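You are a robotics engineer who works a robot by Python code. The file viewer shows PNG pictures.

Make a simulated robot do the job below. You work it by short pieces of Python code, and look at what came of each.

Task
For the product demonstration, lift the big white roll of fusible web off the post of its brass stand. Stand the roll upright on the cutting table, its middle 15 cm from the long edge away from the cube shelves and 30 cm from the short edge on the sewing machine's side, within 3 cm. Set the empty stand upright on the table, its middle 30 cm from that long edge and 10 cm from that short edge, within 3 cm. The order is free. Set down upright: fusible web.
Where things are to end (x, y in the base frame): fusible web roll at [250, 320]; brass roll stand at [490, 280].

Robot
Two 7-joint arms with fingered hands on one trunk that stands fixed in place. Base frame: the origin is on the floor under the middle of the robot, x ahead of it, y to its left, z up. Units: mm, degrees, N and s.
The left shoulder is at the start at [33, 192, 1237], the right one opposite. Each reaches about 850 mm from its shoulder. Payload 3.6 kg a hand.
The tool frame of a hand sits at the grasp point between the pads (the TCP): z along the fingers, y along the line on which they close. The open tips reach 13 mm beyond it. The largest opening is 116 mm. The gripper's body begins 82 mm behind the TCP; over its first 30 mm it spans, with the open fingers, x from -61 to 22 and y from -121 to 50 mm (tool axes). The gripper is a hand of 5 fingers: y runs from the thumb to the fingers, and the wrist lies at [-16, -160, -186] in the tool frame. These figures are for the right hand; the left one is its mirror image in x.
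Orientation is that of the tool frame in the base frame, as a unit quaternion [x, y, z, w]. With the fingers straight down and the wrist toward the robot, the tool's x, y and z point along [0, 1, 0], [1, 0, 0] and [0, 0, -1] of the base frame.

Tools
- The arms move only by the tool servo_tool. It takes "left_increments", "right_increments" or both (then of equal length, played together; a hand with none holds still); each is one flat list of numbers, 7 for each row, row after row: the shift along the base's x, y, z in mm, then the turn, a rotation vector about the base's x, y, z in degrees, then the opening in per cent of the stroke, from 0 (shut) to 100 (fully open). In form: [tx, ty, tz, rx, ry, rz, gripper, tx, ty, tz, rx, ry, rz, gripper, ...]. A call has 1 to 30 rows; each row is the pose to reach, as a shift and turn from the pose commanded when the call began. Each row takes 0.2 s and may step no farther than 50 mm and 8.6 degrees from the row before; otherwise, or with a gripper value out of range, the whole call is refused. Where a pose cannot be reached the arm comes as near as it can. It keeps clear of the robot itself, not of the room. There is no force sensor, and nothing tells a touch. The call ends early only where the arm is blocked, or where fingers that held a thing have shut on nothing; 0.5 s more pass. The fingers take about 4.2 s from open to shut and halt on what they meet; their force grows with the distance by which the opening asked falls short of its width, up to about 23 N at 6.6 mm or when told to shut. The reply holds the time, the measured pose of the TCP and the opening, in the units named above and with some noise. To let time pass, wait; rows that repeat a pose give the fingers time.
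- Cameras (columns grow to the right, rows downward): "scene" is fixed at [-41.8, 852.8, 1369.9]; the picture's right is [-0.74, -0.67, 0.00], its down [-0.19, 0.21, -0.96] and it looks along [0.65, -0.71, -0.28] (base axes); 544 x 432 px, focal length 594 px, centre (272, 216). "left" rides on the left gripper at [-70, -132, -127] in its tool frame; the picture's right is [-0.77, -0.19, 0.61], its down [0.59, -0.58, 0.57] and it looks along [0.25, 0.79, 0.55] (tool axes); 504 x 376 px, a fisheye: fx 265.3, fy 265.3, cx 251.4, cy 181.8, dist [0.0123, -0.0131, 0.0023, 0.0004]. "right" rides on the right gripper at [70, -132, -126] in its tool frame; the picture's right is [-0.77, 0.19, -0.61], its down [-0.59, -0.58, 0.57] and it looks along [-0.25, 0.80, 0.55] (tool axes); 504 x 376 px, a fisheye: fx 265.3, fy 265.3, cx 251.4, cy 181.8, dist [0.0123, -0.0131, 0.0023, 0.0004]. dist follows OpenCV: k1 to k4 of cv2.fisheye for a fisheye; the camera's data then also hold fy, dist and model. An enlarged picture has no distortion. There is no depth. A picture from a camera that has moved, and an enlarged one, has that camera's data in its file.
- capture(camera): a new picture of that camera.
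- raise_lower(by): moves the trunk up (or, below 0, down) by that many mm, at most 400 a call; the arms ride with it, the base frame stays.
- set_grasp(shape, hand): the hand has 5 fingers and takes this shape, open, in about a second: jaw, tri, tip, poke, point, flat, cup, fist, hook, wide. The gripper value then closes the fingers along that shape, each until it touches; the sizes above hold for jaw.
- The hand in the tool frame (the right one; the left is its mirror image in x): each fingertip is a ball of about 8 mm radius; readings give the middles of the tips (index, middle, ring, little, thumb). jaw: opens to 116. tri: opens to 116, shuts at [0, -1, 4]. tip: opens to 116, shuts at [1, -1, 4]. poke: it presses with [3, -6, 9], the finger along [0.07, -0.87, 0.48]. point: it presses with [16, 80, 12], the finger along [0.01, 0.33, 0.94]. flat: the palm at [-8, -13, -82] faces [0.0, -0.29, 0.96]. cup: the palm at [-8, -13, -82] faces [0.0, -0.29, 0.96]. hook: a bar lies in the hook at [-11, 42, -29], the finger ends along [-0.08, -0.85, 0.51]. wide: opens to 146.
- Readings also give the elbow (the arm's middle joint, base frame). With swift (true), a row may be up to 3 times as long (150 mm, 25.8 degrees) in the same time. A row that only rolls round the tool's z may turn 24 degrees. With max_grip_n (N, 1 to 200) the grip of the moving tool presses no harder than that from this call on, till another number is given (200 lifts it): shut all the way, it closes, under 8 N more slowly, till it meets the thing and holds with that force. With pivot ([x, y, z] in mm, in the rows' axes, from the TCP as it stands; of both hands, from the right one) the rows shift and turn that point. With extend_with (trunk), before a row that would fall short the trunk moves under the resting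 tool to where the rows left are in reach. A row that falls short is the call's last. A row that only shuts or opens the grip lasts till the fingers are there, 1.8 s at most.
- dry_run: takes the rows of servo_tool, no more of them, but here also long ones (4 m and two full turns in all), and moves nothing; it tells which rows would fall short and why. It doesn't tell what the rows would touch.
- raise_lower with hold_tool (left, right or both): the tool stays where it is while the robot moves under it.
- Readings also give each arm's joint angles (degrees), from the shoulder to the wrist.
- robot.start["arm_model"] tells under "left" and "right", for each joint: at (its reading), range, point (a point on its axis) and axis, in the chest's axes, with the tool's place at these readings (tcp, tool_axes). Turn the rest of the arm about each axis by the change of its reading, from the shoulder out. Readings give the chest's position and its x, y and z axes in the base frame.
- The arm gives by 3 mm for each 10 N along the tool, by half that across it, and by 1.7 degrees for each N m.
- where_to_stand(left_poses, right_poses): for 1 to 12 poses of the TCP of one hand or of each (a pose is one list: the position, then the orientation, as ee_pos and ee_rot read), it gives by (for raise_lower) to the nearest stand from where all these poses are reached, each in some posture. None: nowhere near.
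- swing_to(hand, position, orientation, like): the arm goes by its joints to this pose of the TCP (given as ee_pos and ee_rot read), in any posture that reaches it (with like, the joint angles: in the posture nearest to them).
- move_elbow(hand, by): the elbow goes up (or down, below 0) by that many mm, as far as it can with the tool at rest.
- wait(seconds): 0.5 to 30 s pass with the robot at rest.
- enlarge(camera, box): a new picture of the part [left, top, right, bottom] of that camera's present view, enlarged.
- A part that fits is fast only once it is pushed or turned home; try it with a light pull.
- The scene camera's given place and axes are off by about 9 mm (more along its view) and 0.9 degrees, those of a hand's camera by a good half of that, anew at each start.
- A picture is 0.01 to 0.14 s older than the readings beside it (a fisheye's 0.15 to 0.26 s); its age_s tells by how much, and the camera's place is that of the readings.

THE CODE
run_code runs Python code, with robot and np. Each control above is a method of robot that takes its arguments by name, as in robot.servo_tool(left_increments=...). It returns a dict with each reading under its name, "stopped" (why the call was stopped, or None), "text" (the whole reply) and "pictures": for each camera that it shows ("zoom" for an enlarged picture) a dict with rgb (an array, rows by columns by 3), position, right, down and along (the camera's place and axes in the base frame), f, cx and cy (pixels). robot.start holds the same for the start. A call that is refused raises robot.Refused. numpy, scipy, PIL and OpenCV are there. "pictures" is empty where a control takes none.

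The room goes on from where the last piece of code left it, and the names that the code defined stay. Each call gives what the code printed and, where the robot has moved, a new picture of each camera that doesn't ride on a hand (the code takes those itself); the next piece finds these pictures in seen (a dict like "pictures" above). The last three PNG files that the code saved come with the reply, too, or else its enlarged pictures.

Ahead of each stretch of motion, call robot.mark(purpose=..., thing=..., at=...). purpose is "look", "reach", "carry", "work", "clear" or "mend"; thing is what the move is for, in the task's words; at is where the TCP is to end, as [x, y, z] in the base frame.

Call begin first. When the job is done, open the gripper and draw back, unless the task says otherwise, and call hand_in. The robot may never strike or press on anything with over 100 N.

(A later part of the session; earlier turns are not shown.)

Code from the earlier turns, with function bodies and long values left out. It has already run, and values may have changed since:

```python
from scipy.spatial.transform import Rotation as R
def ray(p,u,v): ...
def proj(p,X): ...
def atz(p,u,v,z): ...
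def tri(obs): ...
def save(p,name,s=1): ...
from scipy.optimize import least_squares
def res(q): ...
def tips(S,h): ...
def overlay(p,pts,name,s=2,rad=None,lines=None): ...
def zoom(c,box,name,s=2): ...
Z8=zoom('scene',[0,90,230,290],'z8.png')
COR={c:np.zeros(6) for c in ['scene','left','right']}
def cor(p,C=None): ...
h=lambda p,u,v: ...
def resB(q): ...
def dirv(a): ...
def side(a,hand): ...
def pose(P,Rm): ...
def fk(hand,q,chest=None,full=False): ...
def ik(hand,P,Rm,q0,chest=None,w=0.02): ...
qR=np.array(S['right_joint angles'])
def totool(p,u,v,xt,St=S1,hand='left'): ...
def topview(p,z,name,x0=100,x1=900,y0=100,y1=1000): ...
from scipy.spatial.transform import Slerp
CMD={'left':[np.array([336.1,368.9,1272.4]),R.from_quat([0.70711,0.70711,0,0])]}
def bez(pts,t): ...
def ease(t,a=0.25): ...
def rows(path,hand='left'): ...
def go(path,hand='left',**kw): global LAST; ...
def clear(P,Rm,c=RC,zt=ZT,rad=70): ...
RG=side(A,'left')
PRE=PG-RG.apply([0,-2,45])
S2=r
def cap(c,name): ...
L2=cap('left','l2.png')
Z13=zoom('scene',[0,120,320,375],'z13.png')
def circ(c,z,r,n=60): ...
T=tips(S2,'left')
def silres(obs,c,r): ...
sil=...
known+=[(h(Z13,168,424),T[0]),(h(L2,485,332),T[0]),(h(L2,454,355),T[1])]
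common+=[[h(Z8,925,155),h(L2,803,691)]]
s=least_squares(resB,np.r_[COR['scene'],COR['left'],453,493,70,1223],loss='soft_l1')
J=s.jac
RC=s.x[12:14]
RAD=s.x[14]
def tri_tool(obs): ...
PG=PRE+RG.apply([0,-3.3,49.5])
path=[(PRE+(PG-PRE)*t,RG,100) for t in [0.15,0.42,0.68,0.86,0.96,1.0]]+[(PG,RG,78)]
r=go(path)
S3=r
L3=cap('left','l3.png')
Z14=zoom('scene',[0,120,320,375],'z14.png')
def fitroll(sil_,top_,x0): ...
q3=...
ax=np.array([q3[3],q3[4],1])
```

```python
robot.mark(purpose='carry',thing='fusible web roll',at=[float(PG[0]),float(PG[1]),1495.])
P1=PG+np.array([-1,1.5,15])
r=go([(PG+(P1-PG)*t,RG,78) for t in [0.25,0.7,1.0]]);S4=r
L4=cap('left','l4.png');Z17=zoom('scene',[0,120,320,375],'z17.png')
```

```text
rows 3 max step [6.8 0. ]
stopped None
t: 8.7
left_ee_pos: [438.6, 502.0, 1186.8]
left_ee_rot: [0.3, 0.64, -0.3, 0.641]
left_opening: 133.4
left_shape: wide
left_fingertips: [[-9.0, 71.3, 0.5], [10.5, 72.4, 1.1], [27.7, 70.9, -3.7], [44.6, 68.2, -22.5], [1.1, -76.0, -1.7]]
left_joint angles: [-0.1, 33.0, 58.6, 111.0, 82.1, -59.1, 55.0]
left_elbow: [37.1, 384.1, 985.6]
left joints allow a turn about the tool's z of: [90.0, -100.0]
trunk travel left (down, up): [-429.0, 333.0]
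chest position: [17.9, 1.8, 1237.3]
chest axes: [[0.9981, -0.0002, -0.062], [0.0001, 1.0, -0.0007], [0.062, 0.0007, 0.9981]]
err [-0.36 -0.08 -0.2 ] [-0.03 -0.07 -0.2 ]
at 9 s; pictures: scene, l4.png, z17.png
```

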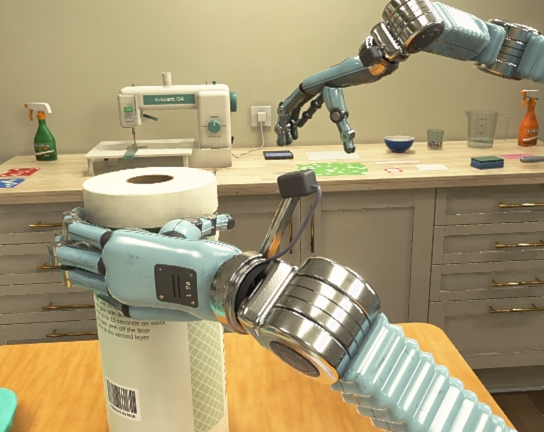

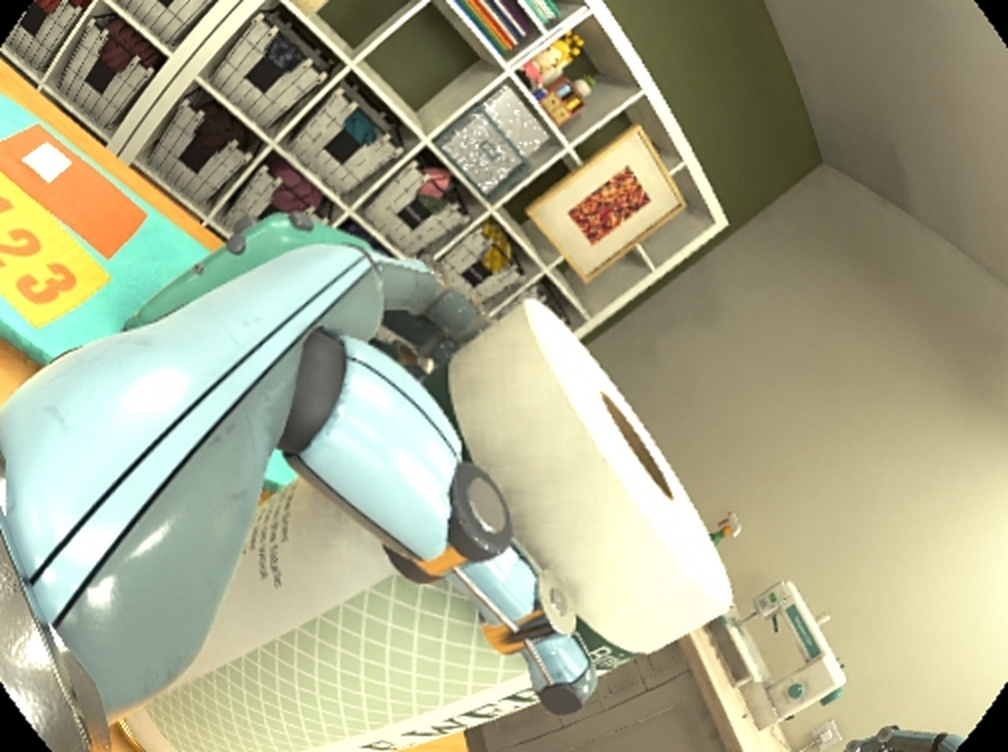

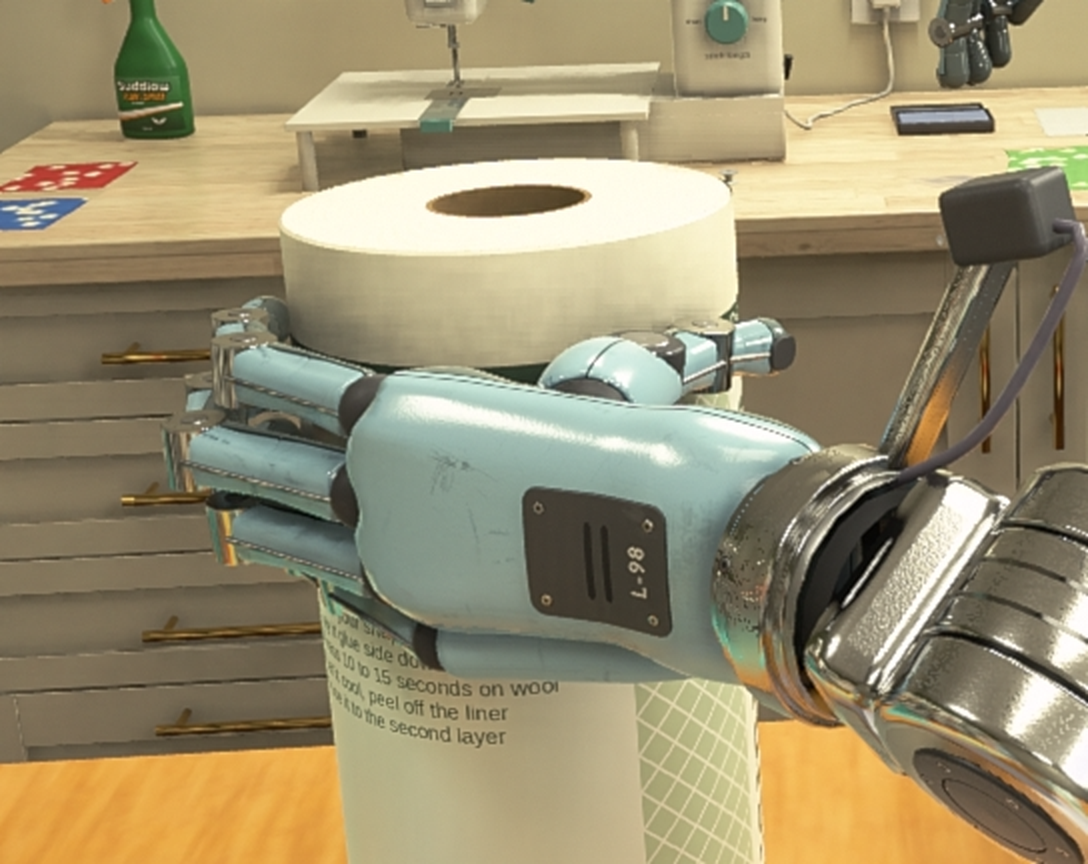

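```python
q4=fitroll([h(Z17,280,226),h(Z17,290,340),h(Z17,344,850),h(Z17,735,197),h(Z17,739,310),h(Z17,762,850),h(L4,520,302),h(L4,462,345),h(L4,724,616),h(L4,650,652),h(L4,290,484)],
 [h(Z17,280,226),h(Z17,735,194),h(Z17,500,160),h(Z17,640,161),h(Z17,450,255),h(Z17,350,183),h(Z17,600,243)],[458,485,1223])
ax=np.array([q4[3],q4[4],1]);print('in tool',R.from_quat(S4['left_ee_rot']).inv().apply(q4[:3]-38*ax-S4['left_ee_pos']),'bottom',q4[:3]-300*ax)
print(S4['right_ee_pos'],S4['right_ee_rot'],S4['right_joint angles'])
CMD['right']=[np.array([553.5,66.1,1193.2]),R.from_quat([0.70711,0.70711,0,0])]
def rows(path,hand='left',quiet=False):
    P0,R0=CMD[hand];out=[];pp,pr=P0,R0;mx=[0,0]
    for P,Rm,g in path:
        out+=list(P-P0)+list(np.degrees((Rm*R0.inv()).as_rotvec()))+[g]
        mx=[max(mx[0],np.linalg.norm(P-pp)),max(mx[1],np.degrees((Rm*pr.inv()).magnitude()))];pp,pr=P,Rm
    if not quiet: print('rows',len(path),'max step',np.round(mx,1))
    return [float(v) for v in out]
def rpose(C,n,th=0,d=80):
    Rm=side(n,'right')*R.from_euler('z',th,degrees=True)
    return np.array(C)-d*dirv(n),Rm
for th in [0,20]:
  for n in [110,118,125]:
    q=qR.copy()
    for C,dn in [([452,493,1170],0),([452,493,1495],0),([250,322,1495],0),([250,322,1147],0),([250,322,1147],-12)]:
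        P,Rm=rpose(C,n+dn,th);q,e=ik('right',P,Rm,q)
        print(th,n+dn,C,q,round(e,1),fk('right',q,full=True)[2][[3,5]].round().tolist(),robot.where_to_stand(right_poses=[pose(P,Rm)])['text'])
```

```text
top centre [ 457.62  481.88 1224.18] tilt deg [ 0.57 -1.06] res [-0.6 -0.1 -0.2 -0.3 -0.6 -0.4  0.3  0.7  1.  -0.3 -0.4 -0.1 -0.3  0.1  0.1 -0.  -0.6 -0.3]
in tool [ 0.66  1.89 26.84] bottom [454.63 487.45 924.18]
[553.4, 66.1, 1193.3] [0.707, 0.708, -0.001, 0.0] [101.8, 35.9, -64.8, 101.5, -123.2, 94.6, -96.7]
0 110 [452, 493, 1170] [  55.66  -14.67  -39.18   74.02 -160.46   24.91  -82.17] 0.1 [[268.0, -55.0, 1057.0], [393.0, 188.0, 1154.0]] by: -100.0
0 110 [452, 493, 1495] [ 119.34   10.73  -60.09   61.88 -124.08   26.08  -42.56] 0.0 [[326.0, -78.0, 1385.0], [393.0, 188.0, 1479.0]] by: 200.0
0 110 [250, 322, 1495] [ 115.2    37.93  -44.99  126.27 -133.24   62.45  -10.71] 0.0 [[330.0, -228.0, 1412.0], [191.0, 17.0, 1479.0]] by: 0.0
0 110 [250, 322, 1147] [  -3.12  -10.75  -50.01  135.87 -164.     53.68 -111.77] 0.1 [[23.0, -113.0, 933.0], [191.0, 17.0, 1131.0]] by: 0.0
0 98 [250, 322, 1147] [ -45.53  -23.    -64.46  136.89 -164.     45.77 -148.93] 4.2 [[-138.0, -28.0, 1030.0], [128.0, 35.0, 1124.0]] by: 0.0
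0 118 [452, 493, 1170] [  68.74   -5.84  -49.84   64.78 -129.58   12.69  -91.45] 0.0 [[316.0, -77.0, 1109.0], [436.0, 183.0, 1154.0]] by: -200.0
0 118 [452, 493, 1495] [117.87   7.2  -56.55  49.81 -87.1   20.85 -84.75] 0.0 [[325.0, -63.0, 1373.0], [436.0, 183.0, 1479.0]] by: 200.0
0 118 [250, 322, 1495] [ 104.53   32.89  -37.6   121.92 -129.15   56.05  -26.91] 0.0 [[355.0, -220.0, 1355.0], [234.0, 12.0, 1479.0]] by: 0.0
0 118 [250, 322, 1147] [  13.14   -1.74  -45.26  131.88 -152.48   50.72 -102.56] 0.1 [[110.0, -159.0, 932.0], [234.0, 12.0, 1131.0]] by: 0.0
0 106 [250, 322, 1147] [ -21.66  -20.28  -53.89  136.66 -164.     55.03 -130.34] 0.2 [[-56.0, -59.0, 968.0], [170.0, 22.0, 1130.0]] by: 0.0
0 125 [452, 493, 1170] [  72.46   -8.69  -44.94   52.    -73.97   18.27 -148.7 ] 0.1 [[317.0, -59.0, 1127.0], [473.0, 183.0, 1154.0]] by: -200.0
0 125 [452, 493, 1495] [ 118.81   -0.85  -45.91   29.89  -57.63   30.42 -125.95] 0.0 [[309.0, -26.0, 1364.0], [474.0, 183.0, 1479.0]] by: 200.0
0 125 [250, 322, 1495] [  98.38   28.6   -33.19  116.66 -121.59   50.69  -42.  ] 0.0 [[366.0, -209.0, 1318.0], [272.0, 12.0, 1479.0]] by: 0.0
0 125 [250, 322, 1147] [  24.24    5.46  -44.11  126.73 -140.35   44.76 -100.15] 0.0 [[172.0, -191.0, 950.0], [272.0, 12.0, 1131.0]] by: 0.0
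0 113 [250, 322, 1147] [   3.1    -7.78  -47.62  134.61 -159.74   53.44 -108.3 ] 0.1 [[55.0, -129.0, 930.0], [207.0, 14.0, 1131.0]] by: 0.0
20 110 [452, 493, 1170] [  78.52    0.1   -58.43   76.39 -150.62   34.16  -38.77] 0.1 [[342.0, -90.0, 1157.0], [397.0, 189.0, 1210.0]] by: -100.0
20 110 [452, 493, 1495] [125.21   7.33 -54.62  48.15 -93.33  41.01 -60.1 ] 0.0 [[304.0, -54.0, 1408.0], [397.0, 189.0, 1535.0]] by: 200.0
20 110 [250, 322, 1495] [ 122.5    41.2   -45.54  116.92 -106.57   60.2   -11.11] 0.0 [[306.0, -235.0, 1449.0], [195.0, 18.0, 1535.0]] by: 0.0
20 110 [250, 322, 1147] [  24.63   -2.24  -48.31  138.93 -164.     75.92  -68.93] 9.6 [[167.0, -148.0, 951.0], [209.0, 13.0, 1188.0]] by: 0.0
20 98 [250, 322, 1147] [ 158.54   -3.38 -112.51  142.5  -164.     84.2    96.85] 0.7 [[174.0, 24.0, 1473.0], [132.0, 37.0, 1187.0]] by: 0.0
20 118 [452, 493, 1170] [  86.19    2.96  -65.74   66.81 -122.53   19.67  -57.05] 0.0 [[353.0, -91.0, 1197.0], [439.0, 185.0, 1210.0]] by: -100.0
20 118 [452, 493, 1495] [126.9    1.73 -51.98  29.64 -70.01  42.64 -90.44] 0.0 [[290.0, -26.0, 1403.0], [439.0, 185.0, 1534.0]] by: 200.0
20 118 [250, 322, 1495] [ 117.13   40.92  -44.58  112.88 -100.71   52.27  -24.56] 0.0 [[321.0, -241.0, 1424.0], [237.0, 14.0, 1535.0]] by: 0.0
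20 118 [250, 322, 1147] [  36.26    7.9   -48.87  135.42 -155.18   66.56  -60.43] 0.1 [[231.0, -192.0, 983.0], [237.0, 14.0, 1187.0]] by: 0.0
20 106 [250, 322, 1147] [  36.75    5.46  -52.02  140.59 -164.     77.3   -52.18] 21.5 [[230.0, -177.0, 982.0], [205.0, 12.0, 1200.0]] by: 0.0
20 125 [452, 493, 1170] [  88.28    0.04  -64.65   54.15  -75.15   19.63 -106.33] 0.0 [[348.0, -74.0, 1205.0], [477.0, 185.0, 1210.0]] by: -100.0
20 125 [452, 493, 1495] [ 132.61   -3.41  -78.23   11.4   -22.12   45.46 -115.31] 11.4 [[267.0, 6.0, 1401.0], [462.0, 181.0, 1523.0]] by: None
20 125 [250, 322, 1495] [120.71  45.51 -54.6  108.16 -86.07  37.28 -39.1 ] 0.0 [[306.0, -257.0, 1440.0], [275.0, 14.0, 1535.0]] by: 0.0
20 125 [250, 322, 1147] [  42.51   13.3   -47.51  129.88 -142.06   57.61  -63.95] 0.0 [[262.0, -214.0, 1009.0], [275.0, 14.0, 1187.0]] by: 0.0
20 113 [250, 322, 1147] [  25.69   -1.5   -48.7   138.18 -164.     74.59  -68.34] 0.6 [[172.0, -151.0, 953.0], [211.0, 16.0, 1187.0]] by: 0.0
at 9 s; pictures: scene
```

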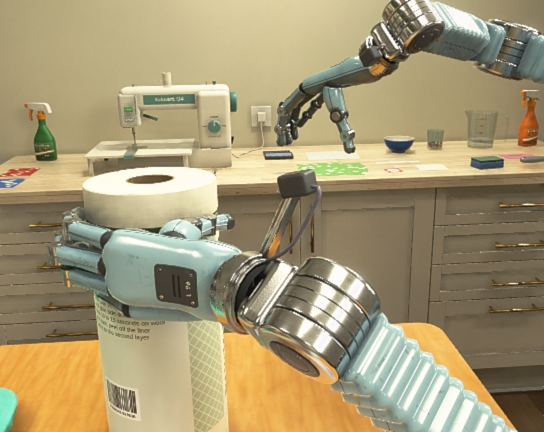

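```python
def rpose2(C,n,a,th,tip):
    Rm=side(a,'right')*R.from_euler('z',th,degrees=True)
    return np.array(C)-77*dirv(n)-Rm.apply(tip),Rm
for nm,n,a,th,tip in [('V',118,118,0,[0,0,5]),('V',118,118,20,[0,0,5]),('V',110,110,20,[0,0,5]),('tips',125,120,0,[0,66,5]),('tips',125,130,0,[0,66,5]),('tips',125,120,20,[0,66,5])]:
    pth=[rpose2(C,n,a,th,tip)+(100,) for C in ([480,450,1175],[445,503,1175],[445,503,1300],[445,503,1400],[445,503,1500],[250,322,1500],[250,322,1150])]
    print(nm,n,a,th,robot.dry_run(right_increments=rows(pth,'right',True))['text'].split('right fingertips')[0])
```

```text
V 118 118 0 every row is in reach

V 118 118 20 right hand would fall short: row 5 (row 5: the arm would meet the robot's body; short by 19.0 mm and 0.0 degrees; another posture of the arm reaches the last pose; with extend_with the robot looks for a place from which the rows are in reach)

V 110 110 20 right hand would fall short: row 7 (row 7: the arm would meet the robot's body; short by 255.0 mm and 0.0 degrees; another posture of the arm reaches the last pose; with extend_with the robot looks for a place from which the rows are in reach)

tips 125 120 0 right hand would fall short: row 7 (row 7: the arm would meet the robot's body; short by 216.0 mm and 0.0 degrees; another posture of the arm reaches the last pose; with extend_with the robot looks for a place from which the rows are in reach)

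tips 125 130 0 every row is in reach

tips 125 120 20 right hand would fall short: row 7 (row 7: the arm would meet the robot's body; short by 115.0 mm and 0.0 degrees; the last pose is in reach with the trunk moved by 50.0 mm; with extend_with the robot looks for a place from which the rows are in reach)
at 9 s; pictures: scene
```

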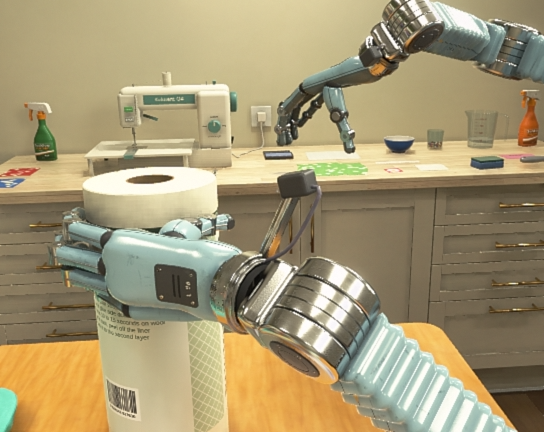

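```python
def lpose(C,a,d=12):
    Rm=side(a,'left');return np.array(C)-Rm.apply([0,3,d]),Rm
def dr(Lp,Rp):
    t=robot.dry_run(left_increments=rows(Lp,'left',True),right_increments=rows(Rp,'right',True))['text']
    return ' | '.join(l for l in t.split('\n') if 'fingertips' not in l)
Cs=[[452,493,1165],[452,493,1330],[452,493,1495],[350,405,1495],[252,323,1400],[252,323,1250],[252,323,1140]]
for a,n in [(-50,120),(-50,125),(-55,120),(-55,125),(-60,120),(-60,115),(-64,116),(-66,120)]:
    Lp=[lpose(C,a,5)+(100,) for C in Cs];Rp=[rpose(C,n,0,65)+(40,) for C in Cs]
    print(a,n,dr(Lp,Rp))
```

```text
-50 120 left hand would fall short: row 5, 6, 7 (row 5: joint 4 at its end (1 is at the shoulder); short by 15.0 mm and 0.0 degrees; the last pose is in reach with the trunk moved by 50.0 mm; with extend_with the robot looks for a place from which the rows are in reach)
-50 125 left hand would fall short: row 5, 6, 7 (row 5: joint 4 at its end (1 is at the shoulder); short by 14.0 mm and 0.0 degrees; the last pose is in reach with the trunk moved by 50.0 mm; with extend_with the robot looks for a place from which the rows are in reach)
-55 120 left hand would fall short: row 6, 7 (row 6: joint 4, 6 at its end (1 is at the shoulder); short by 141.0 mm and 0.0 degrees; another posture of the arm reaches the last pose; with extend_with the robot looks for a place from which the rows are in reach)
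-55 125 left hand would fall short: row 6, 7 (row 6: joint 4, 6 at its end (1 is at the shoulder); short by 141.0 mm and 0.0 degrees; another posture of the arm reaches the last pose; with extend_with the robot looks for a place from which the rows are in reach)
-60 120 left hand would fall short: row 6, 7 (row 6: joint 4 at its end (1 is at the shoulder); short by 109.0 mm and 0.0 degrees; another posture of the arm reaches the last pose; with extend_with the robot looks for a place from which the rows are in reach)
-60 115 left hand would fall short: row 6, 7 (row 6: joint 4 at its end (1 is at the shoulder); short by 109.0 mm and 0.0 degrees; another posture of the arm reaches the last pose; with extend_with the robot looks for a place from which the rows are in reach) | right hand would fall short: row 6, 7 (row 6: joint 5 at its end (1 is at the shoulder); short by 45.0 mm and 0.0 degrees; another posture of the arm reaches the last pose; with extend_with the robot looks for a place from which the rows are in reach)
-64 116 left hand would fall short: row 6, 7 (row 6: joint 4, 6 at its end (1 is at the shoulder); short by 69.0 mm and 0.0 degrees; another posture of the arm reaches the last pose; with extend_with the robot looks for a place from which the rows are in reach)
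-66 120 every row is in reach
at 9 s; pictures: scene
```

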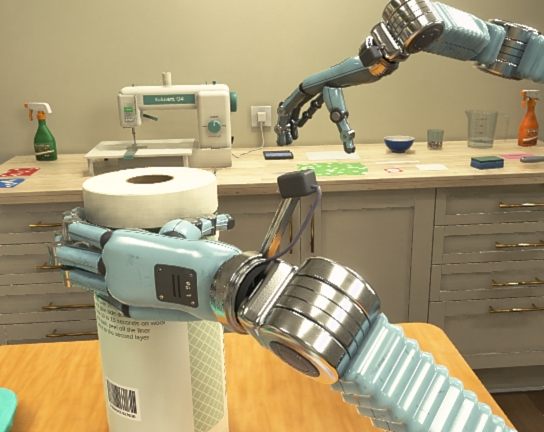

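```python
AL=-66;NR=118;ZL=1168;DZ=-8
Cnow=np.array([456.5,484,ZL])
def carry(C0,C1,top):
    pts=[]
    for i in range(1,12): pts.append(np.array(C0)+[0,0,(top-C0[2])*ease(i/11)])
    a=np.array([C0[0],C0[1],top]);b=np.array(C1,float)
    for i in range(1,17):
        m=a+(b-a)*0.72
        pts.append(bez([a,[m[0],m[1],top+15],[m[0],m[1],top+10],[m[0],m[1],b[2]+90],b+[0,0,50],b],ease(i/16)))
    return pts
for AL_,NR_ in [(-62,118),(-64,118),(-66,118),(-66,120),(-64,121),(-68,122)]:
  for end in ([250,321,1144],[246,317,1140]):
    Cs=[Cnow]+carry([452,493.6,ZL],end,ZL+325)
    Lp=[lpose(C,AL_,0)+(100,) for C in Cs];Rp=[rpose(C+[0,0,DZ],NR_,0,68)+(40,) for C in Cs]
    print(AL_,NR_,dr(Lp,Rp))
print(np.round([[np.linalg.norm(C[:2]-RC),C[2]-ZL+923] for C in Cs]).tolist())
```

```text
-62 118 every row is in reach
-62 118 left hand would fall short: row 23, 24 (row 23: joint 1, 4 at its end (1 is at the shoulder); short by 11.0 mm and 0.0 degrees; another posture of the arm reaches the last pose; with extend_with the robot looks for a place from which the rows are in reach)
-64 118 every row is in reach
-64 118 every row is in reach
-66 118 every row is in reach
-66 118 every row is in reach
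-66 120 every row is in reach
-66 120 every row is in reach
-64 121 every row is in reach
-64 121 every row is in reach
-68 122 every row is in reach
-68 122 every row is in reach
[[11.0, 923.0], [0.0, 930.0], [0.0, 952.0], [0.0, 987.0], [0.0, 1026.0], [0.0, 1066.0], [0.0, 1105.0], [0.0, 1145.0], [0.0, 1184.0], [0.0, 1219.0], [0.0, 1241.0], [0.0, 1248.0], [10.0, 1249.0], [37.0, 1251.0], [76.0, 1252.0], [117.0, 1246.0], [150.0, 1229.0], [173.0, 1199.0], [190.0, 1159.0], [204.0, 1113.0], [216.0, 1064.0], [230.0, 1017.0], [243.0, 976.0], [256.0, 942.0], [266.0, 919.0], [270.0, 905.0], [271.0, 898.0], [271.0, 895.0]]
at 9 s; pictures: scene
```

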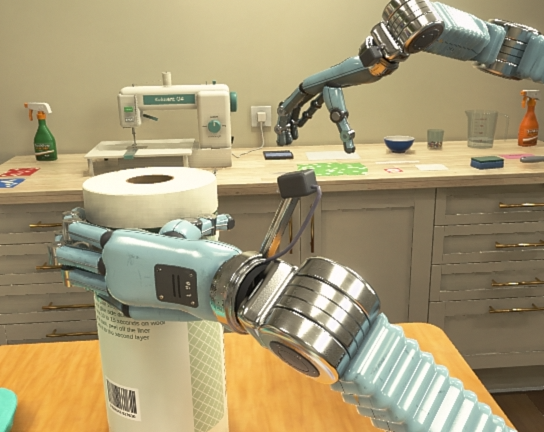

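```python
AL=-65;NR=118
def go2(Lp,Rp,**kw):
    global LAST
    r=robot.servo_tool(left_increments=rows(Lp,'left'),right_increments=rows(Rp,'right'),**kw);LAST=r
    print('stopped',r['stopped']);print(r['text'])
    for hand,path in (('left',Lp),('right',Rp)):
        if r['stopped'] is None: CMD[hand]=[np.array(path[-1][0],float),path[-1][1]]
        e=np.array(r[hand+'_ee_pos'])-path[-1][0]
        print(hand,'err base',e,'tool',path[-1][1].inv().apply(e),'rot tool',np.degrees((path[-1][1].inv()*R.from_quat(r[hand+'_ee_rot'])).as_rotvec()))
    return r
PL1,RL=lpose(Cnow,AL,27);PR1,RR=rpose(Cnow+[0,0,DZ],NR,0,98)
N=16;Lp=[];Rp=[]
PL0,RL0=CMD['left'];PR0,RR0=CMD['right']
sL=Slerp([0,1],R.concatenate([RL0,RL]));sR=Slerp([0,1],R.concatenate([RR0,RR]))
c0=PL0+RL0.apply([0,3,27]);q=qR.copy()
for i in range(1,N+1):
    t=ease(np.clip((i-6)/(N-6),0,1));Rm=sL(t)
    Lp.append((c0+(Cnow-c0)*t-Rm.apply([0,3,27]),Rm,100))
    t=ease(i/N,.2)
    Rp.append((bez([PR0,[560,200,1190],PR1-70*dirv(NR),PR1],t),sR(ease(min(1,i/(N-1)),.15)),40))
    q,e=ik('right',*Rp[-1][:2],q);print(clear(*Lp[-1][:2],c=Cnow[:2],rad=69.2),Rp[-1][0],q,round(e,1))
print(dr(Lp,Rp));rows(Lp,'left');rows(Rp,'right')
assert dr(Lp,Rp).startswith('every row')
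robot.mark(purpose='reach',thing='fusible web roll',at=[float(v) for v in PR1])
S5=go2(Lp,Rp)
L5=cap('left','l5.png');R5=cap('right','r5.png');Z18=zoom('scene',[0,120,320,375],'z18.png')
```

```text
(np.float64(4.2), 5) [ 553.72   71.   1193.07] [ 120.73   40.13  -89.53  101.31 -109.15   74.38  -86.86] 0.0
(np.float64(4.2), 5) [ 554.23   85.72 1192.55] [ 120.53   40.52  -89.83  100.76 -108.22   69.76  -85.31] 0.0
(np.float64(4.2), 5) [ 554.55  110.2  1191.25] [ 117.85   40.41  -87.55   99.68 -108.6    65.04  -83.47] 0.0
(np.float64(4.2), 5) [ 554.02  141.11 1188.95] [ 115.29   38.96  -85.72   97.89 -109.43   59.95  -80.91] 0.0
(np.float64(4.2), 5) [ 552.52  171.76 1186.04] [ 112.85   37.27  -84.58   96.24 -110.85   54.31  -77.73] 0.0
(np.float64(4.2), 5) [ 550.1   201.74 1182.71] [ 110.45   35.36  -83.97   94.63 -113.05   48.24  -73.87] 0.0
(np.float64(4.3), 5) [ 546.82  230.83 1179.11] [ 107.65   33.14  -83.27   92.92 -116.42   42.25  -69.46] 0.0
(np.float64(4.4), 5) [ 542.77  258.82 1175.4 ] [ 103.34   30.41  -80.93   90.98 -121.3    37.46  -65.49] 0.0
(np.float64(4.7), 5) [ 537.98  285.49 1171.75] [  96.29   26.63  -75.18   88.62 -127.02   34.91  -64.47] 0.0
(np.float64(4.9), 5) [ 532.55  310.62 1168.33] [  87.21   21.18  -66.71   85.69 -131.9    33.65  -68.05] 0.0
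(np.float64(5.2), 5) [ 526.52  334.   1165.29] [  78.49   14.42  -58.37   82.1  -134.66   31.51  -74.81] 0.0
(np.float64(5.5), 5) [ 519.97  355.41 1162.79] [  72.04    7.91  -52.66   77.84 -134.44   26.95  -82.22] 0.0
(np.float64(5.7), 5) [ 513.01  374.53 1161.01] [  68.53    3.    -50.67   72.95 -130.25   19.71  -89.12] 0.0
(np.float64(6.0), 5) [ 507.26  387.9  1160.21] [  67.96    0.53  -51.78   69.03 -124.21   13.15  -94.01] 0.0
(np.float64(6.2), 5) [ 503.71  395.17 1160.01] [  68.12   -0.66  -52.5    67.3  -121.79   10.71  -95.78] 0.0
(np.float64(6.2), 5) [ 502.51  397.47 1160.  ] [  68.06   -1.14  -52.26   67.05 -122.32   10.85  -95.67] 0.0
every row is in reach
rows 16 max step [2.7 2. ]
rows 16 max step [31.   7.3]
rows 16 max step [2.7 2. ]
rows 16 max step [31.   7.3]
stopped None
t: 12.2
left_ee_pos: [442.9, 505.3, 1167.8]
left_ee_rot: [0.378, 0.595, -0.382, 0.597]
left_opening: 146.0
left_shape: wide
left_fingertips: [[-8.1, 79.6, -5.2], [10.1, 80.2, -4.5], [27.6, 80.9, -10.4], [44.9, 78.0, -32.9], [0.6, -80.6, -4.4]]
left_joint angles: [4.4, 39.3, 58.2, 92.0, 99.2, -70.8, 37.4]
left_elbow: [64.4, 409.7, 1012.4]
right_ee_pos: [501.3, 395.9, 1159.6]
right_ee_rot: [0.365, 0.607, 0.364, -0.604]
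right_opening: 44.5
right_shape: jaw
right_fingertips: [[8.8, 31.7, 5.2], [-9.6, 30.2, 3.7], [-26.8, 31.5, -0.2], [-43.3, 34.7, -15.8], [-0.1, -29.9, 4.8]]
right_joint angles: [69.2, 0.1, -54.6, 67.9, -128.2, 9.6, -87.3]
right_elbow: [326.7, -104.9, 1114.8]
left joints allow a turn about the tool's z of: [70.0, -90.0]
right joints allow a turn about the tool's z of: [60.0, -30.0]
trunk travel left (down, up): [-429.0, 333.0]
chest position: [17.3, 1.4, 1237.8]
chest axes: [[0.9981, 0.0001, -0.0613], [-0.0001, 1.0, -0.0004], [0.0613, 0.0004, 0.9981]]
left err base [ 0.53 -1.9  -0.2 ] tool [ 0.2  -0.32  1.95] rot tool [ 0.04 -0.31 -0.19]
right err base [-1.21 -1.57 -0.4 ] tool [-0.4  -1.8  -0.82] rot tool [-0.09 -0.25 -0.06]
at 12 s; pictures: scene, l5.png, r5.png, z18.png
```

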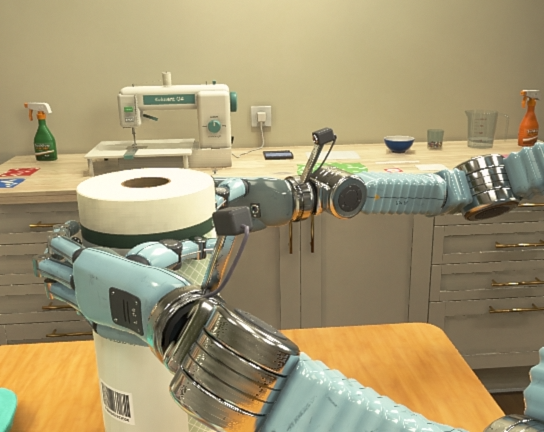

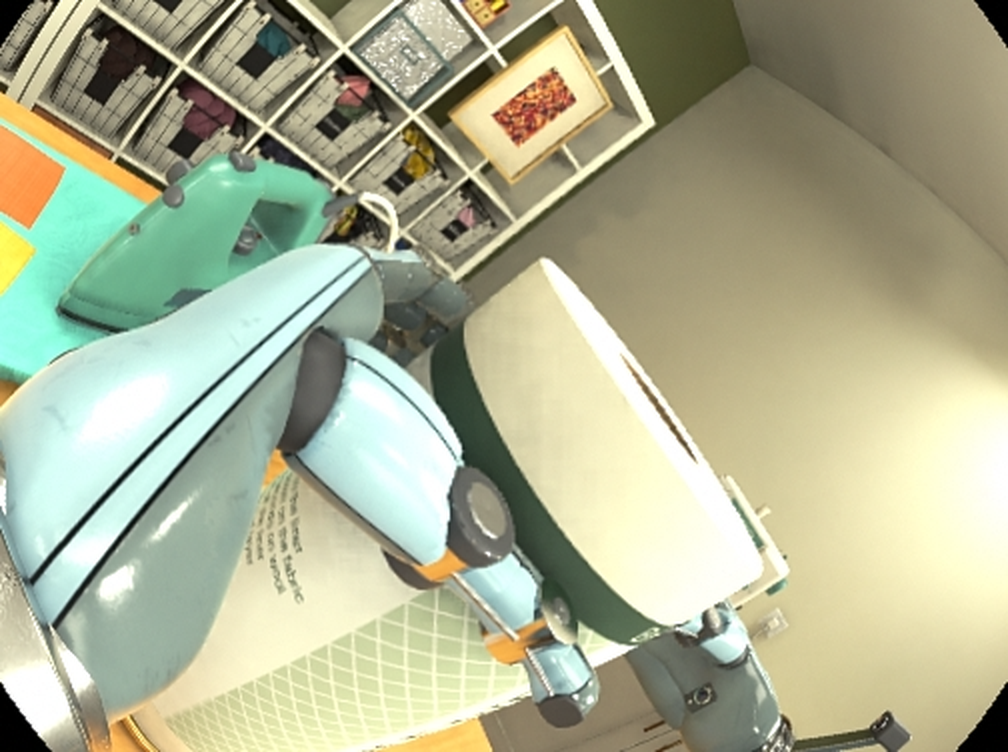

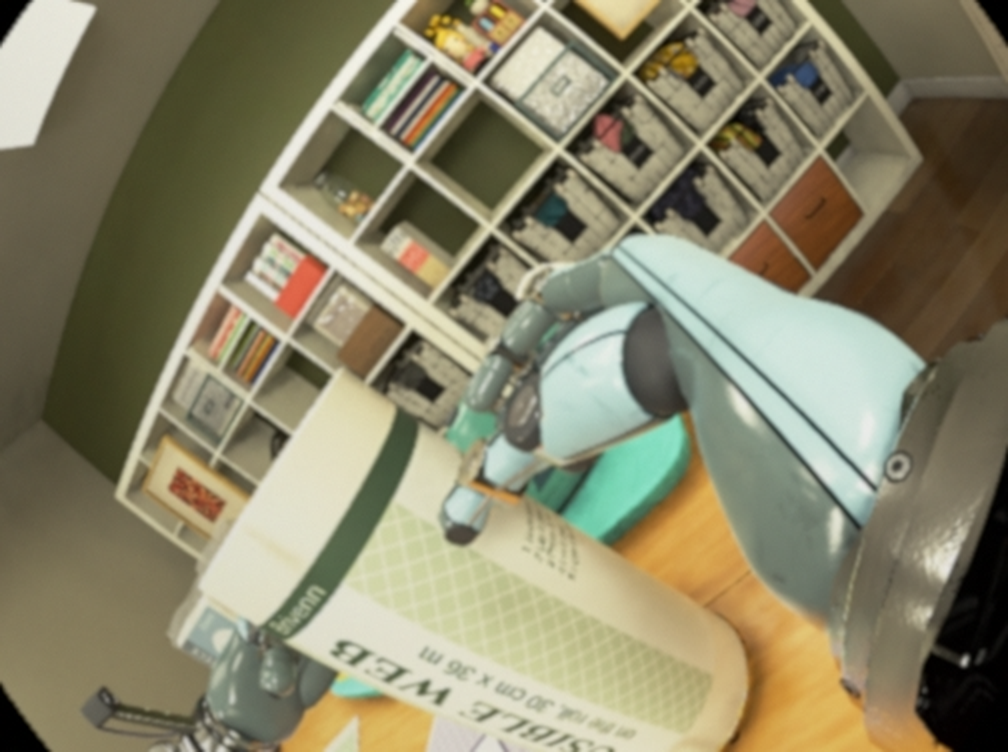

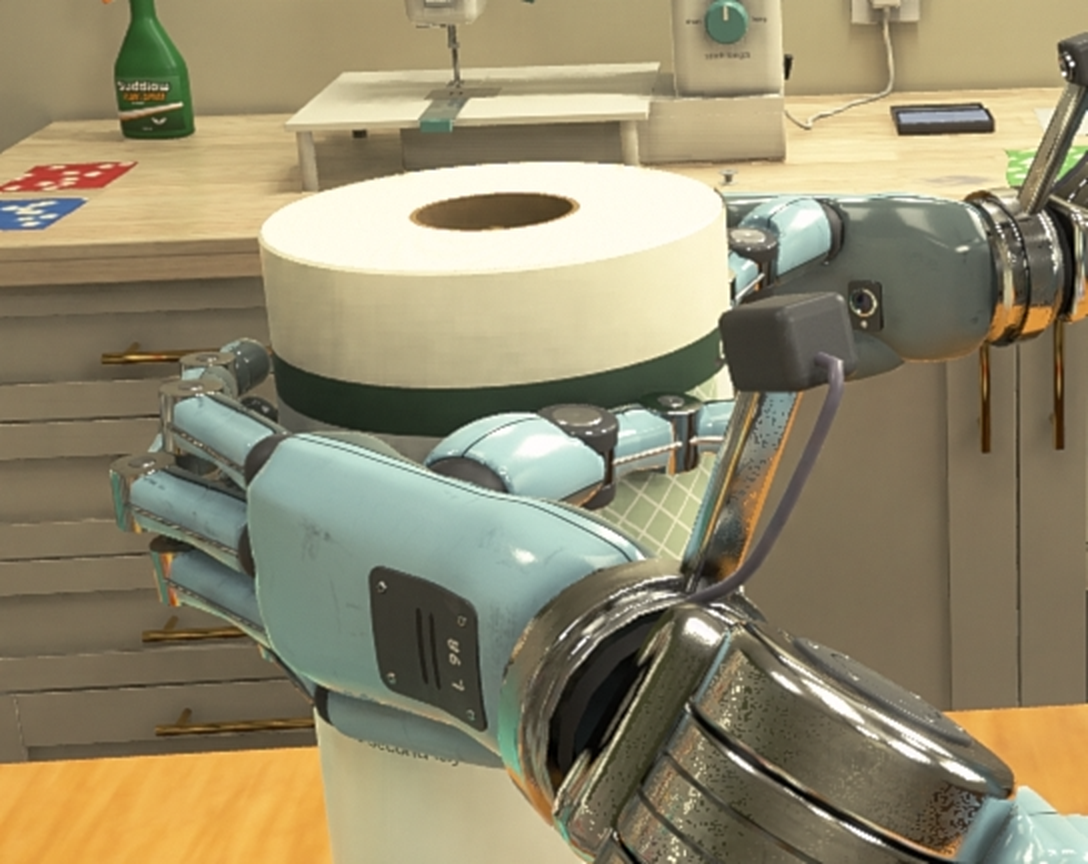

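```python
q5=fitroll([h(Z18,259,238),h(Z18,273,370),h(Z18,332,850),h(Z18,725,203),h(Z18,729,300),h(L5,538,259),h(L5,467,317),h(L5,757,585),h(L5,680,626),h(L5,285,460),h(L5,195,660)],
 [h(Z18,259,238),h(Z18,725,202),h(Z18,500,163),h(Z18,640,166),h(Z18,430,274),h(Z18,350,185),h(Z18,600,257)],[453,492,1223])
ax=np.array([q5[3],q5[4],1]);C5=q5[:3]-55*ax
for hand in ('left','right'): print(hand,R.from_quat(S5[hand+'_ee_rot']).inv().apply(C5-S5[hand+'_ee_pos']))
print(silres([h(R5,345,370),h(R5,418,420),h(R5,700,606),h(R5,202,592),h(R5,430,712)],C5[:2],RAD))
Z19=zoom('right',[300,280,400,376],'z19.png');Z20=zoom('left',[30,320,110,376],'z20.png')
```

```text
top centre [ 452.43  494.46 1222.78] tilt deg [-1.08  7.01] res [ -2.9   1.6  17.5   1.9  -0.8  -4.7  -1.    3.9   0.4  14.3 -18.5   0.5   3.   -4.7  -6.1  -8.   -0.3  -3.9]
left [ 0.12  2.17 20.38]
right [  8.63   0.72 103.51]
[-5.17 -3.9  -3.78 -4.97 -5.9 ]
at 12 s; pictures: z19.png, z20.png
```

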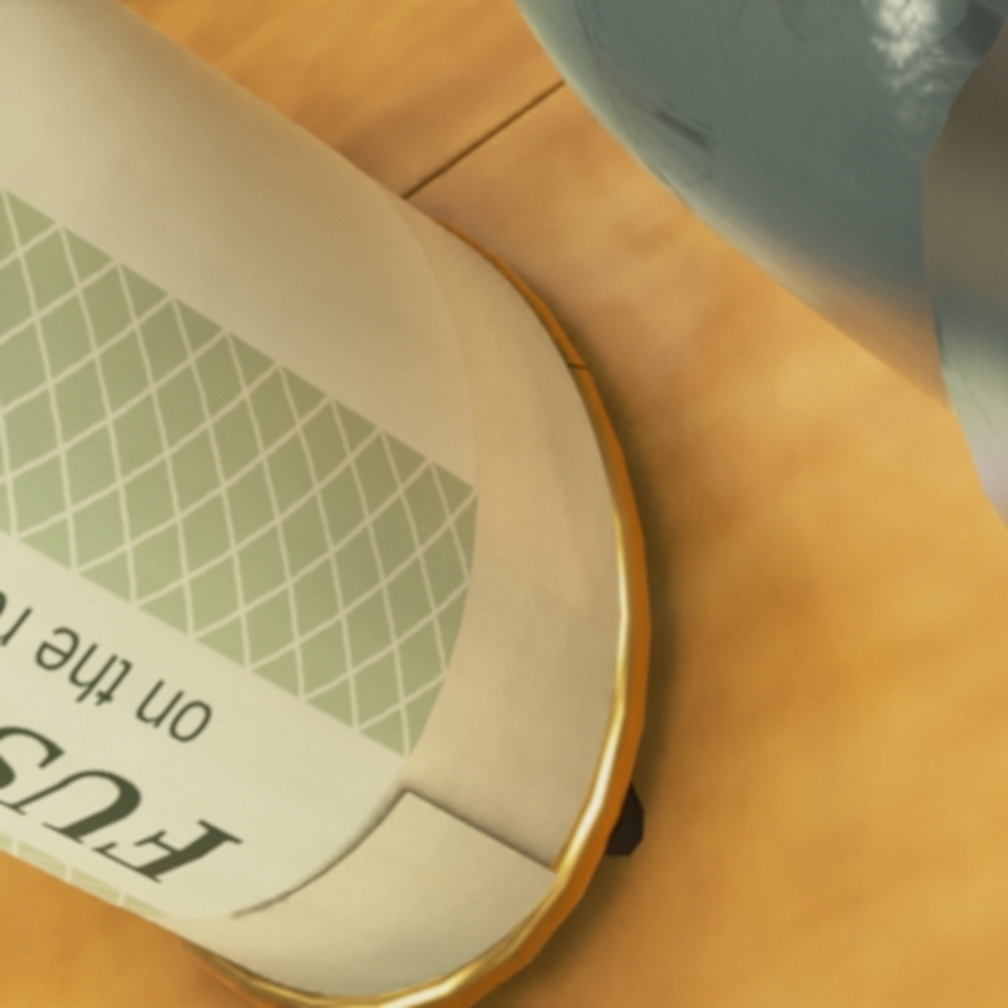

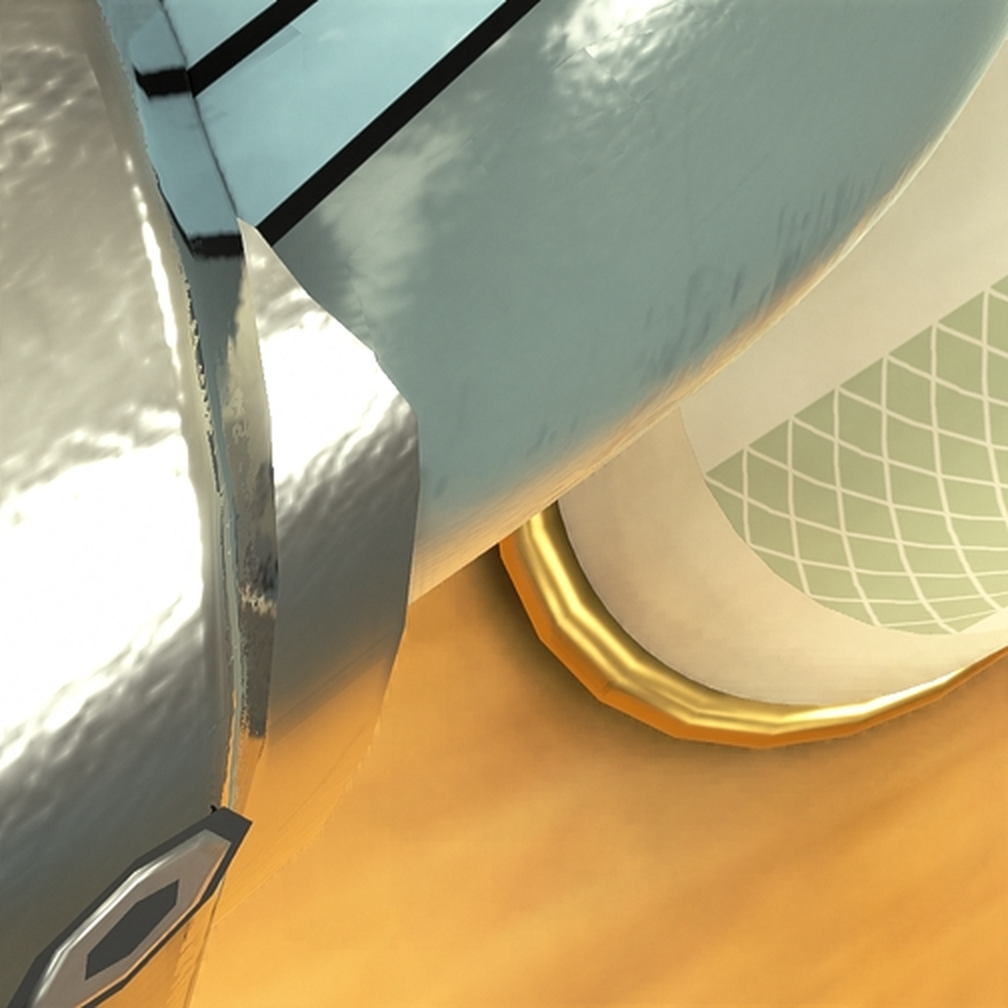

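```python
zl=RL.apply([0,0,1]);zr=RR.apply([0,0,1])
sr=[6,16,25,30,34,38,41,43];sl_=[0,0,0,1,5,9,12,14]
Lp=[(PL1+zl*s,RL,100) for s in sl_];Rp=[(PR1+zr*s,RR,40) for s in sr]
print(dr(Lp,Rp))
robot.mark(purpose='reach',thing='fusible web roll',at=[float(v) for v in Rp[-1][0]])
S6=go2(Lp,Rp)
L6=cap('left','l6.png');R6=cap('right','r6.png');Z21=zoom('scene',[0,120,320,375],'z21.png')
```

```text
every row is in reach
rows 8 max step [4. 0.]
rows 8 max step [10.  0.]
stopped None
t: 14.3
left_ee_pos: [445.8, 496.7, 1168.1]
left_ee_rot: [0.381, 0.594, -0.382, 0.597]
left_opening: 146.0
left_shape: wide
left_fingertips: [[-9.3, 81.0, -4.8], [10.4, 81.3, -4.8], [27.6, 80.9, -10.4], [45.2, 78.4, -32.8], [0.6, -80.6, -4.4]]
left_joint angles: [4.5, 38.5, 57.5, 93.5, 98.7, -70.2, 38.1]
left_elbow: [64.2, 404.8, 1008.8]
right_ee_pos: [488.5, 427.6, 1159.5]
right_ee_rot: [0.368, 0.605, 0.369, -0.602]
right_opening: 46.5
right_shape: jaw
right_fingertips: [[9.5, 31.6, 4.6], [-9.6, 31.9, 4.1], [-26.8, 31.5, -0.2], [-43.3, 34.7, -15.8], [-0.4, -32.0, 4.4]]
right_joint angles: [70.5, -5.6, -54.2, 63.1, -140.8, 9.4, -76.7]
right_elbow: [318.1, -73.8, 1113.1]
left joints allow a turn about the tool's z of: [70.0, -90.0]
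right joints allow a turn about the tool's z of: [60.0, -30.0]
trunk travel left (down, up): [-429.0, 333.0]
chest position: [18.5, 0.4, 1236.8]
chest axes: [[0.9981, -0.0009, -0.0616], [0.0009, 1.0, 0.0002], [0.0616, -0.0002, 0.9981]]
left err base [-2.49  2.19  0.1 ] tool [-0.1  -1.33 -3.03] rot tool [ 0.29 -0.25  0.06]
right err base [ 6.18 -7.84 -0.5 ] tool [-0.5   1.78 -9.82] rot tool [-0.82 -0.17 -0.19]
at 14 s; pictures: scene, l6.png, r6.png, z21.png
```

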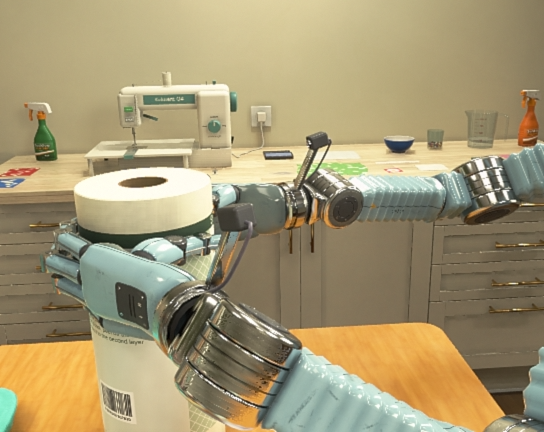

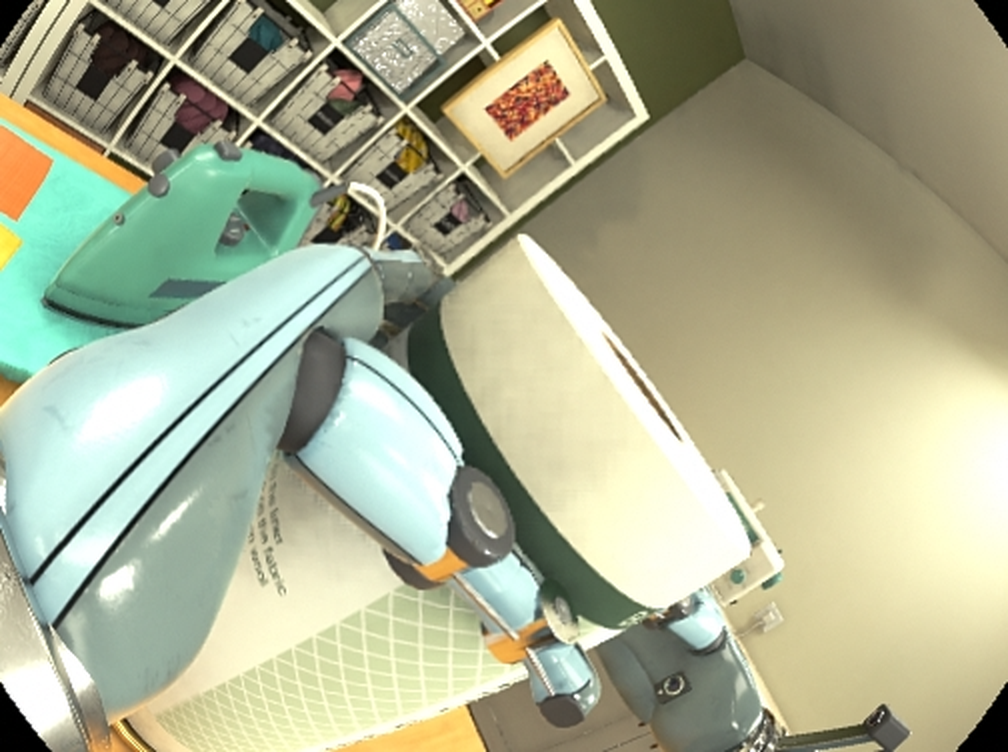

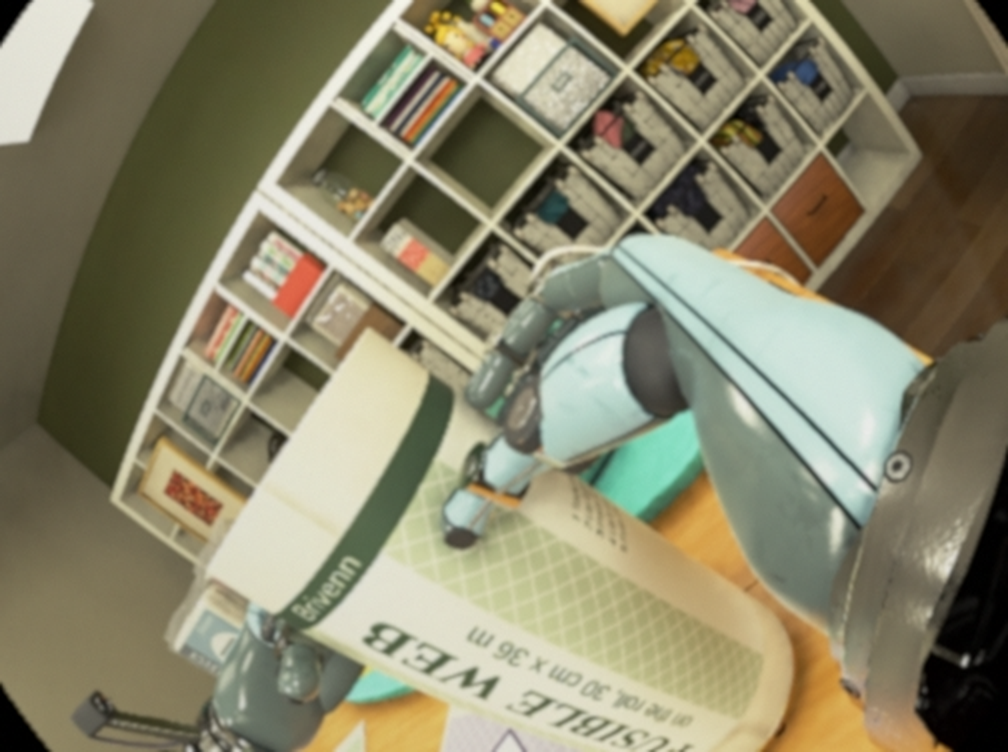

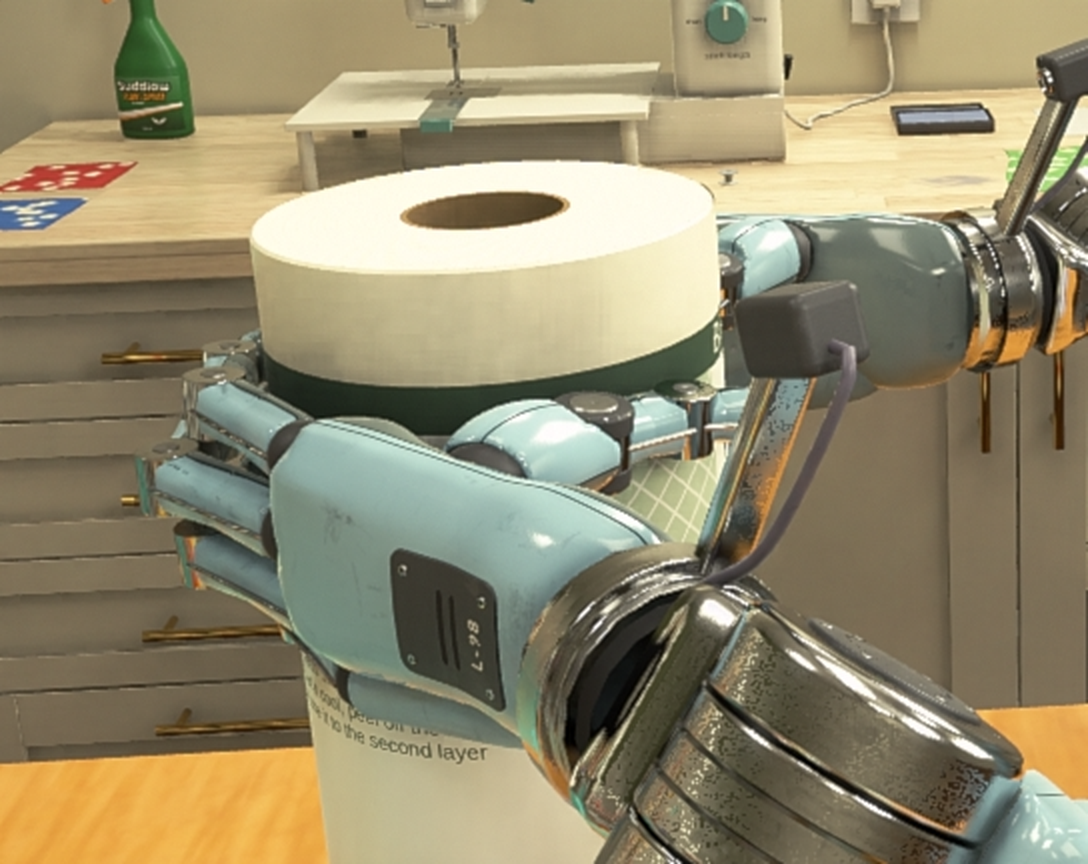

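```python
q6=fitroll([h(Z21,250,238),h(Z21,264,360),h(Z21,328,850),h(Z21,715,201),h(Z21,722,330),h(L6,517,237),h(L6,447,293),h(L6,747,560),h(L6,662,607),h(L6,480,702)],
 [h(Z21,250,238),h(Z21,715,200),h(Z21,500,161),h(Z21,640,166),h(Z21,420,273),h(Z21,350,180),h(Z21,600,253)],[453,492,1223])
ax=np.array([q6[3],q6[4],1]);C6=q6[:3]-55*ax
for hand in ('left','right'): print(hand,R.from_quat(S6[hand+'_ee_rot']).inv().apply(C6-S6[hand+'_ee_pos']))
PL2=CMD['left'][0]+zl*5;PR2=CMD['right'][0]+zr*2
up=np.array([0,0,1.])
dz=[0,5,15,22]
Lp=[(PL2+up*d,RL,78) for d in dz];Rp=[(PR2+up*d,RR,40) for d in dz]
print(dr(Lp,Rp))
robot.mark(purpose='carry',thing='fusible web roll',at=[float(v) for v in PL2+up*330])
S7=go2(Lp,Rp)
L7=cap('left','l7.png');R7=cap('right','r7.png');Z22=zoom('scene',[0,120,320,375],'z22.png')
```

```text
top centre [ 456.98  491.74 1223.54] tilt deg [-0.04  0.46] res [ 0.   0.5  0.2  0.2  0.1 -0.5  0.2  0.4 -1.1  1.   0.2  0.2  0.1 -0.3  0.3  0.4 -0.2]
left [-0.39  7.94  9.59]
right [ 9.24  1.13 71.03]
every row is in reach
rows 4 max step [10.  0.]
rows 4 max step [10.  0.]
stopped None
t: 15.6
left_ee_pos: [448.2, 498.0, 1183.0]
left_ee_rot: [0.376, 0.596, -0.386, 0.595]
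left_opening: 140.0
left_shape: wide
left_fingertips: [[-6.1, 77.8, -3.1], [10.6, 77.5, -2.9], [28.1, 75.9, -7.1], [45.7, 77.7, -32.3], [2.5, -76.5, -1.6]]
left_joint angles: [4.7, 40.2, 57.3, 95.0, 97.9, -69.8, 41.8]
left_elbow: [66.4, 412.9, 1012.8]
right_ee_pos: [490.8, 432.1, 1175.5]
right_ee_rot: [0.373, 0.605, 0.364, -0.603]
right_opening: 46.8
right_shape: jaw
right_fingertips: [[9.2, 30.6, 3.3], [-10.0, 31.9, 4.8], [-26.8, 31.5, -0.2], [-43.3, 34.7, -15.8], [-1.6, -32.1, 4.4]]
right_joint angles: [74.5, -3.5, -56.8, 64.5, -148.8, 10.4, -62.9]
right_elbow: [329.1, -78.7, 1137.3]
left joints allow a turn about the tool's z of: [80.0, -90.0]
right joints allow a turn about the tool's z of: [60.0, -30.0]
trunk travel left (down, up): [-429.0, 333.0]
chest position: [20.6, 1.7, 1236.7]
chest axes: [[0.998, 0.0005, -0.0625], [-0.0006, 1.0, -0.0018], [0.0625, 0.0018, 0.998]]
left err base [-2.2   8.02 -7.  ] tool [ 7.    1.39 -8.2 ] rot tool [ 0.22 -0.37 -0.73]
right err base [ 9.42 -5.1  -6.5 ] tool [-6.5   5.92 -8.93] rot tool [-0.77 -0.51  0.54]
at 16 s; pictures: scene, l7.png, r7.png, z22.png
```

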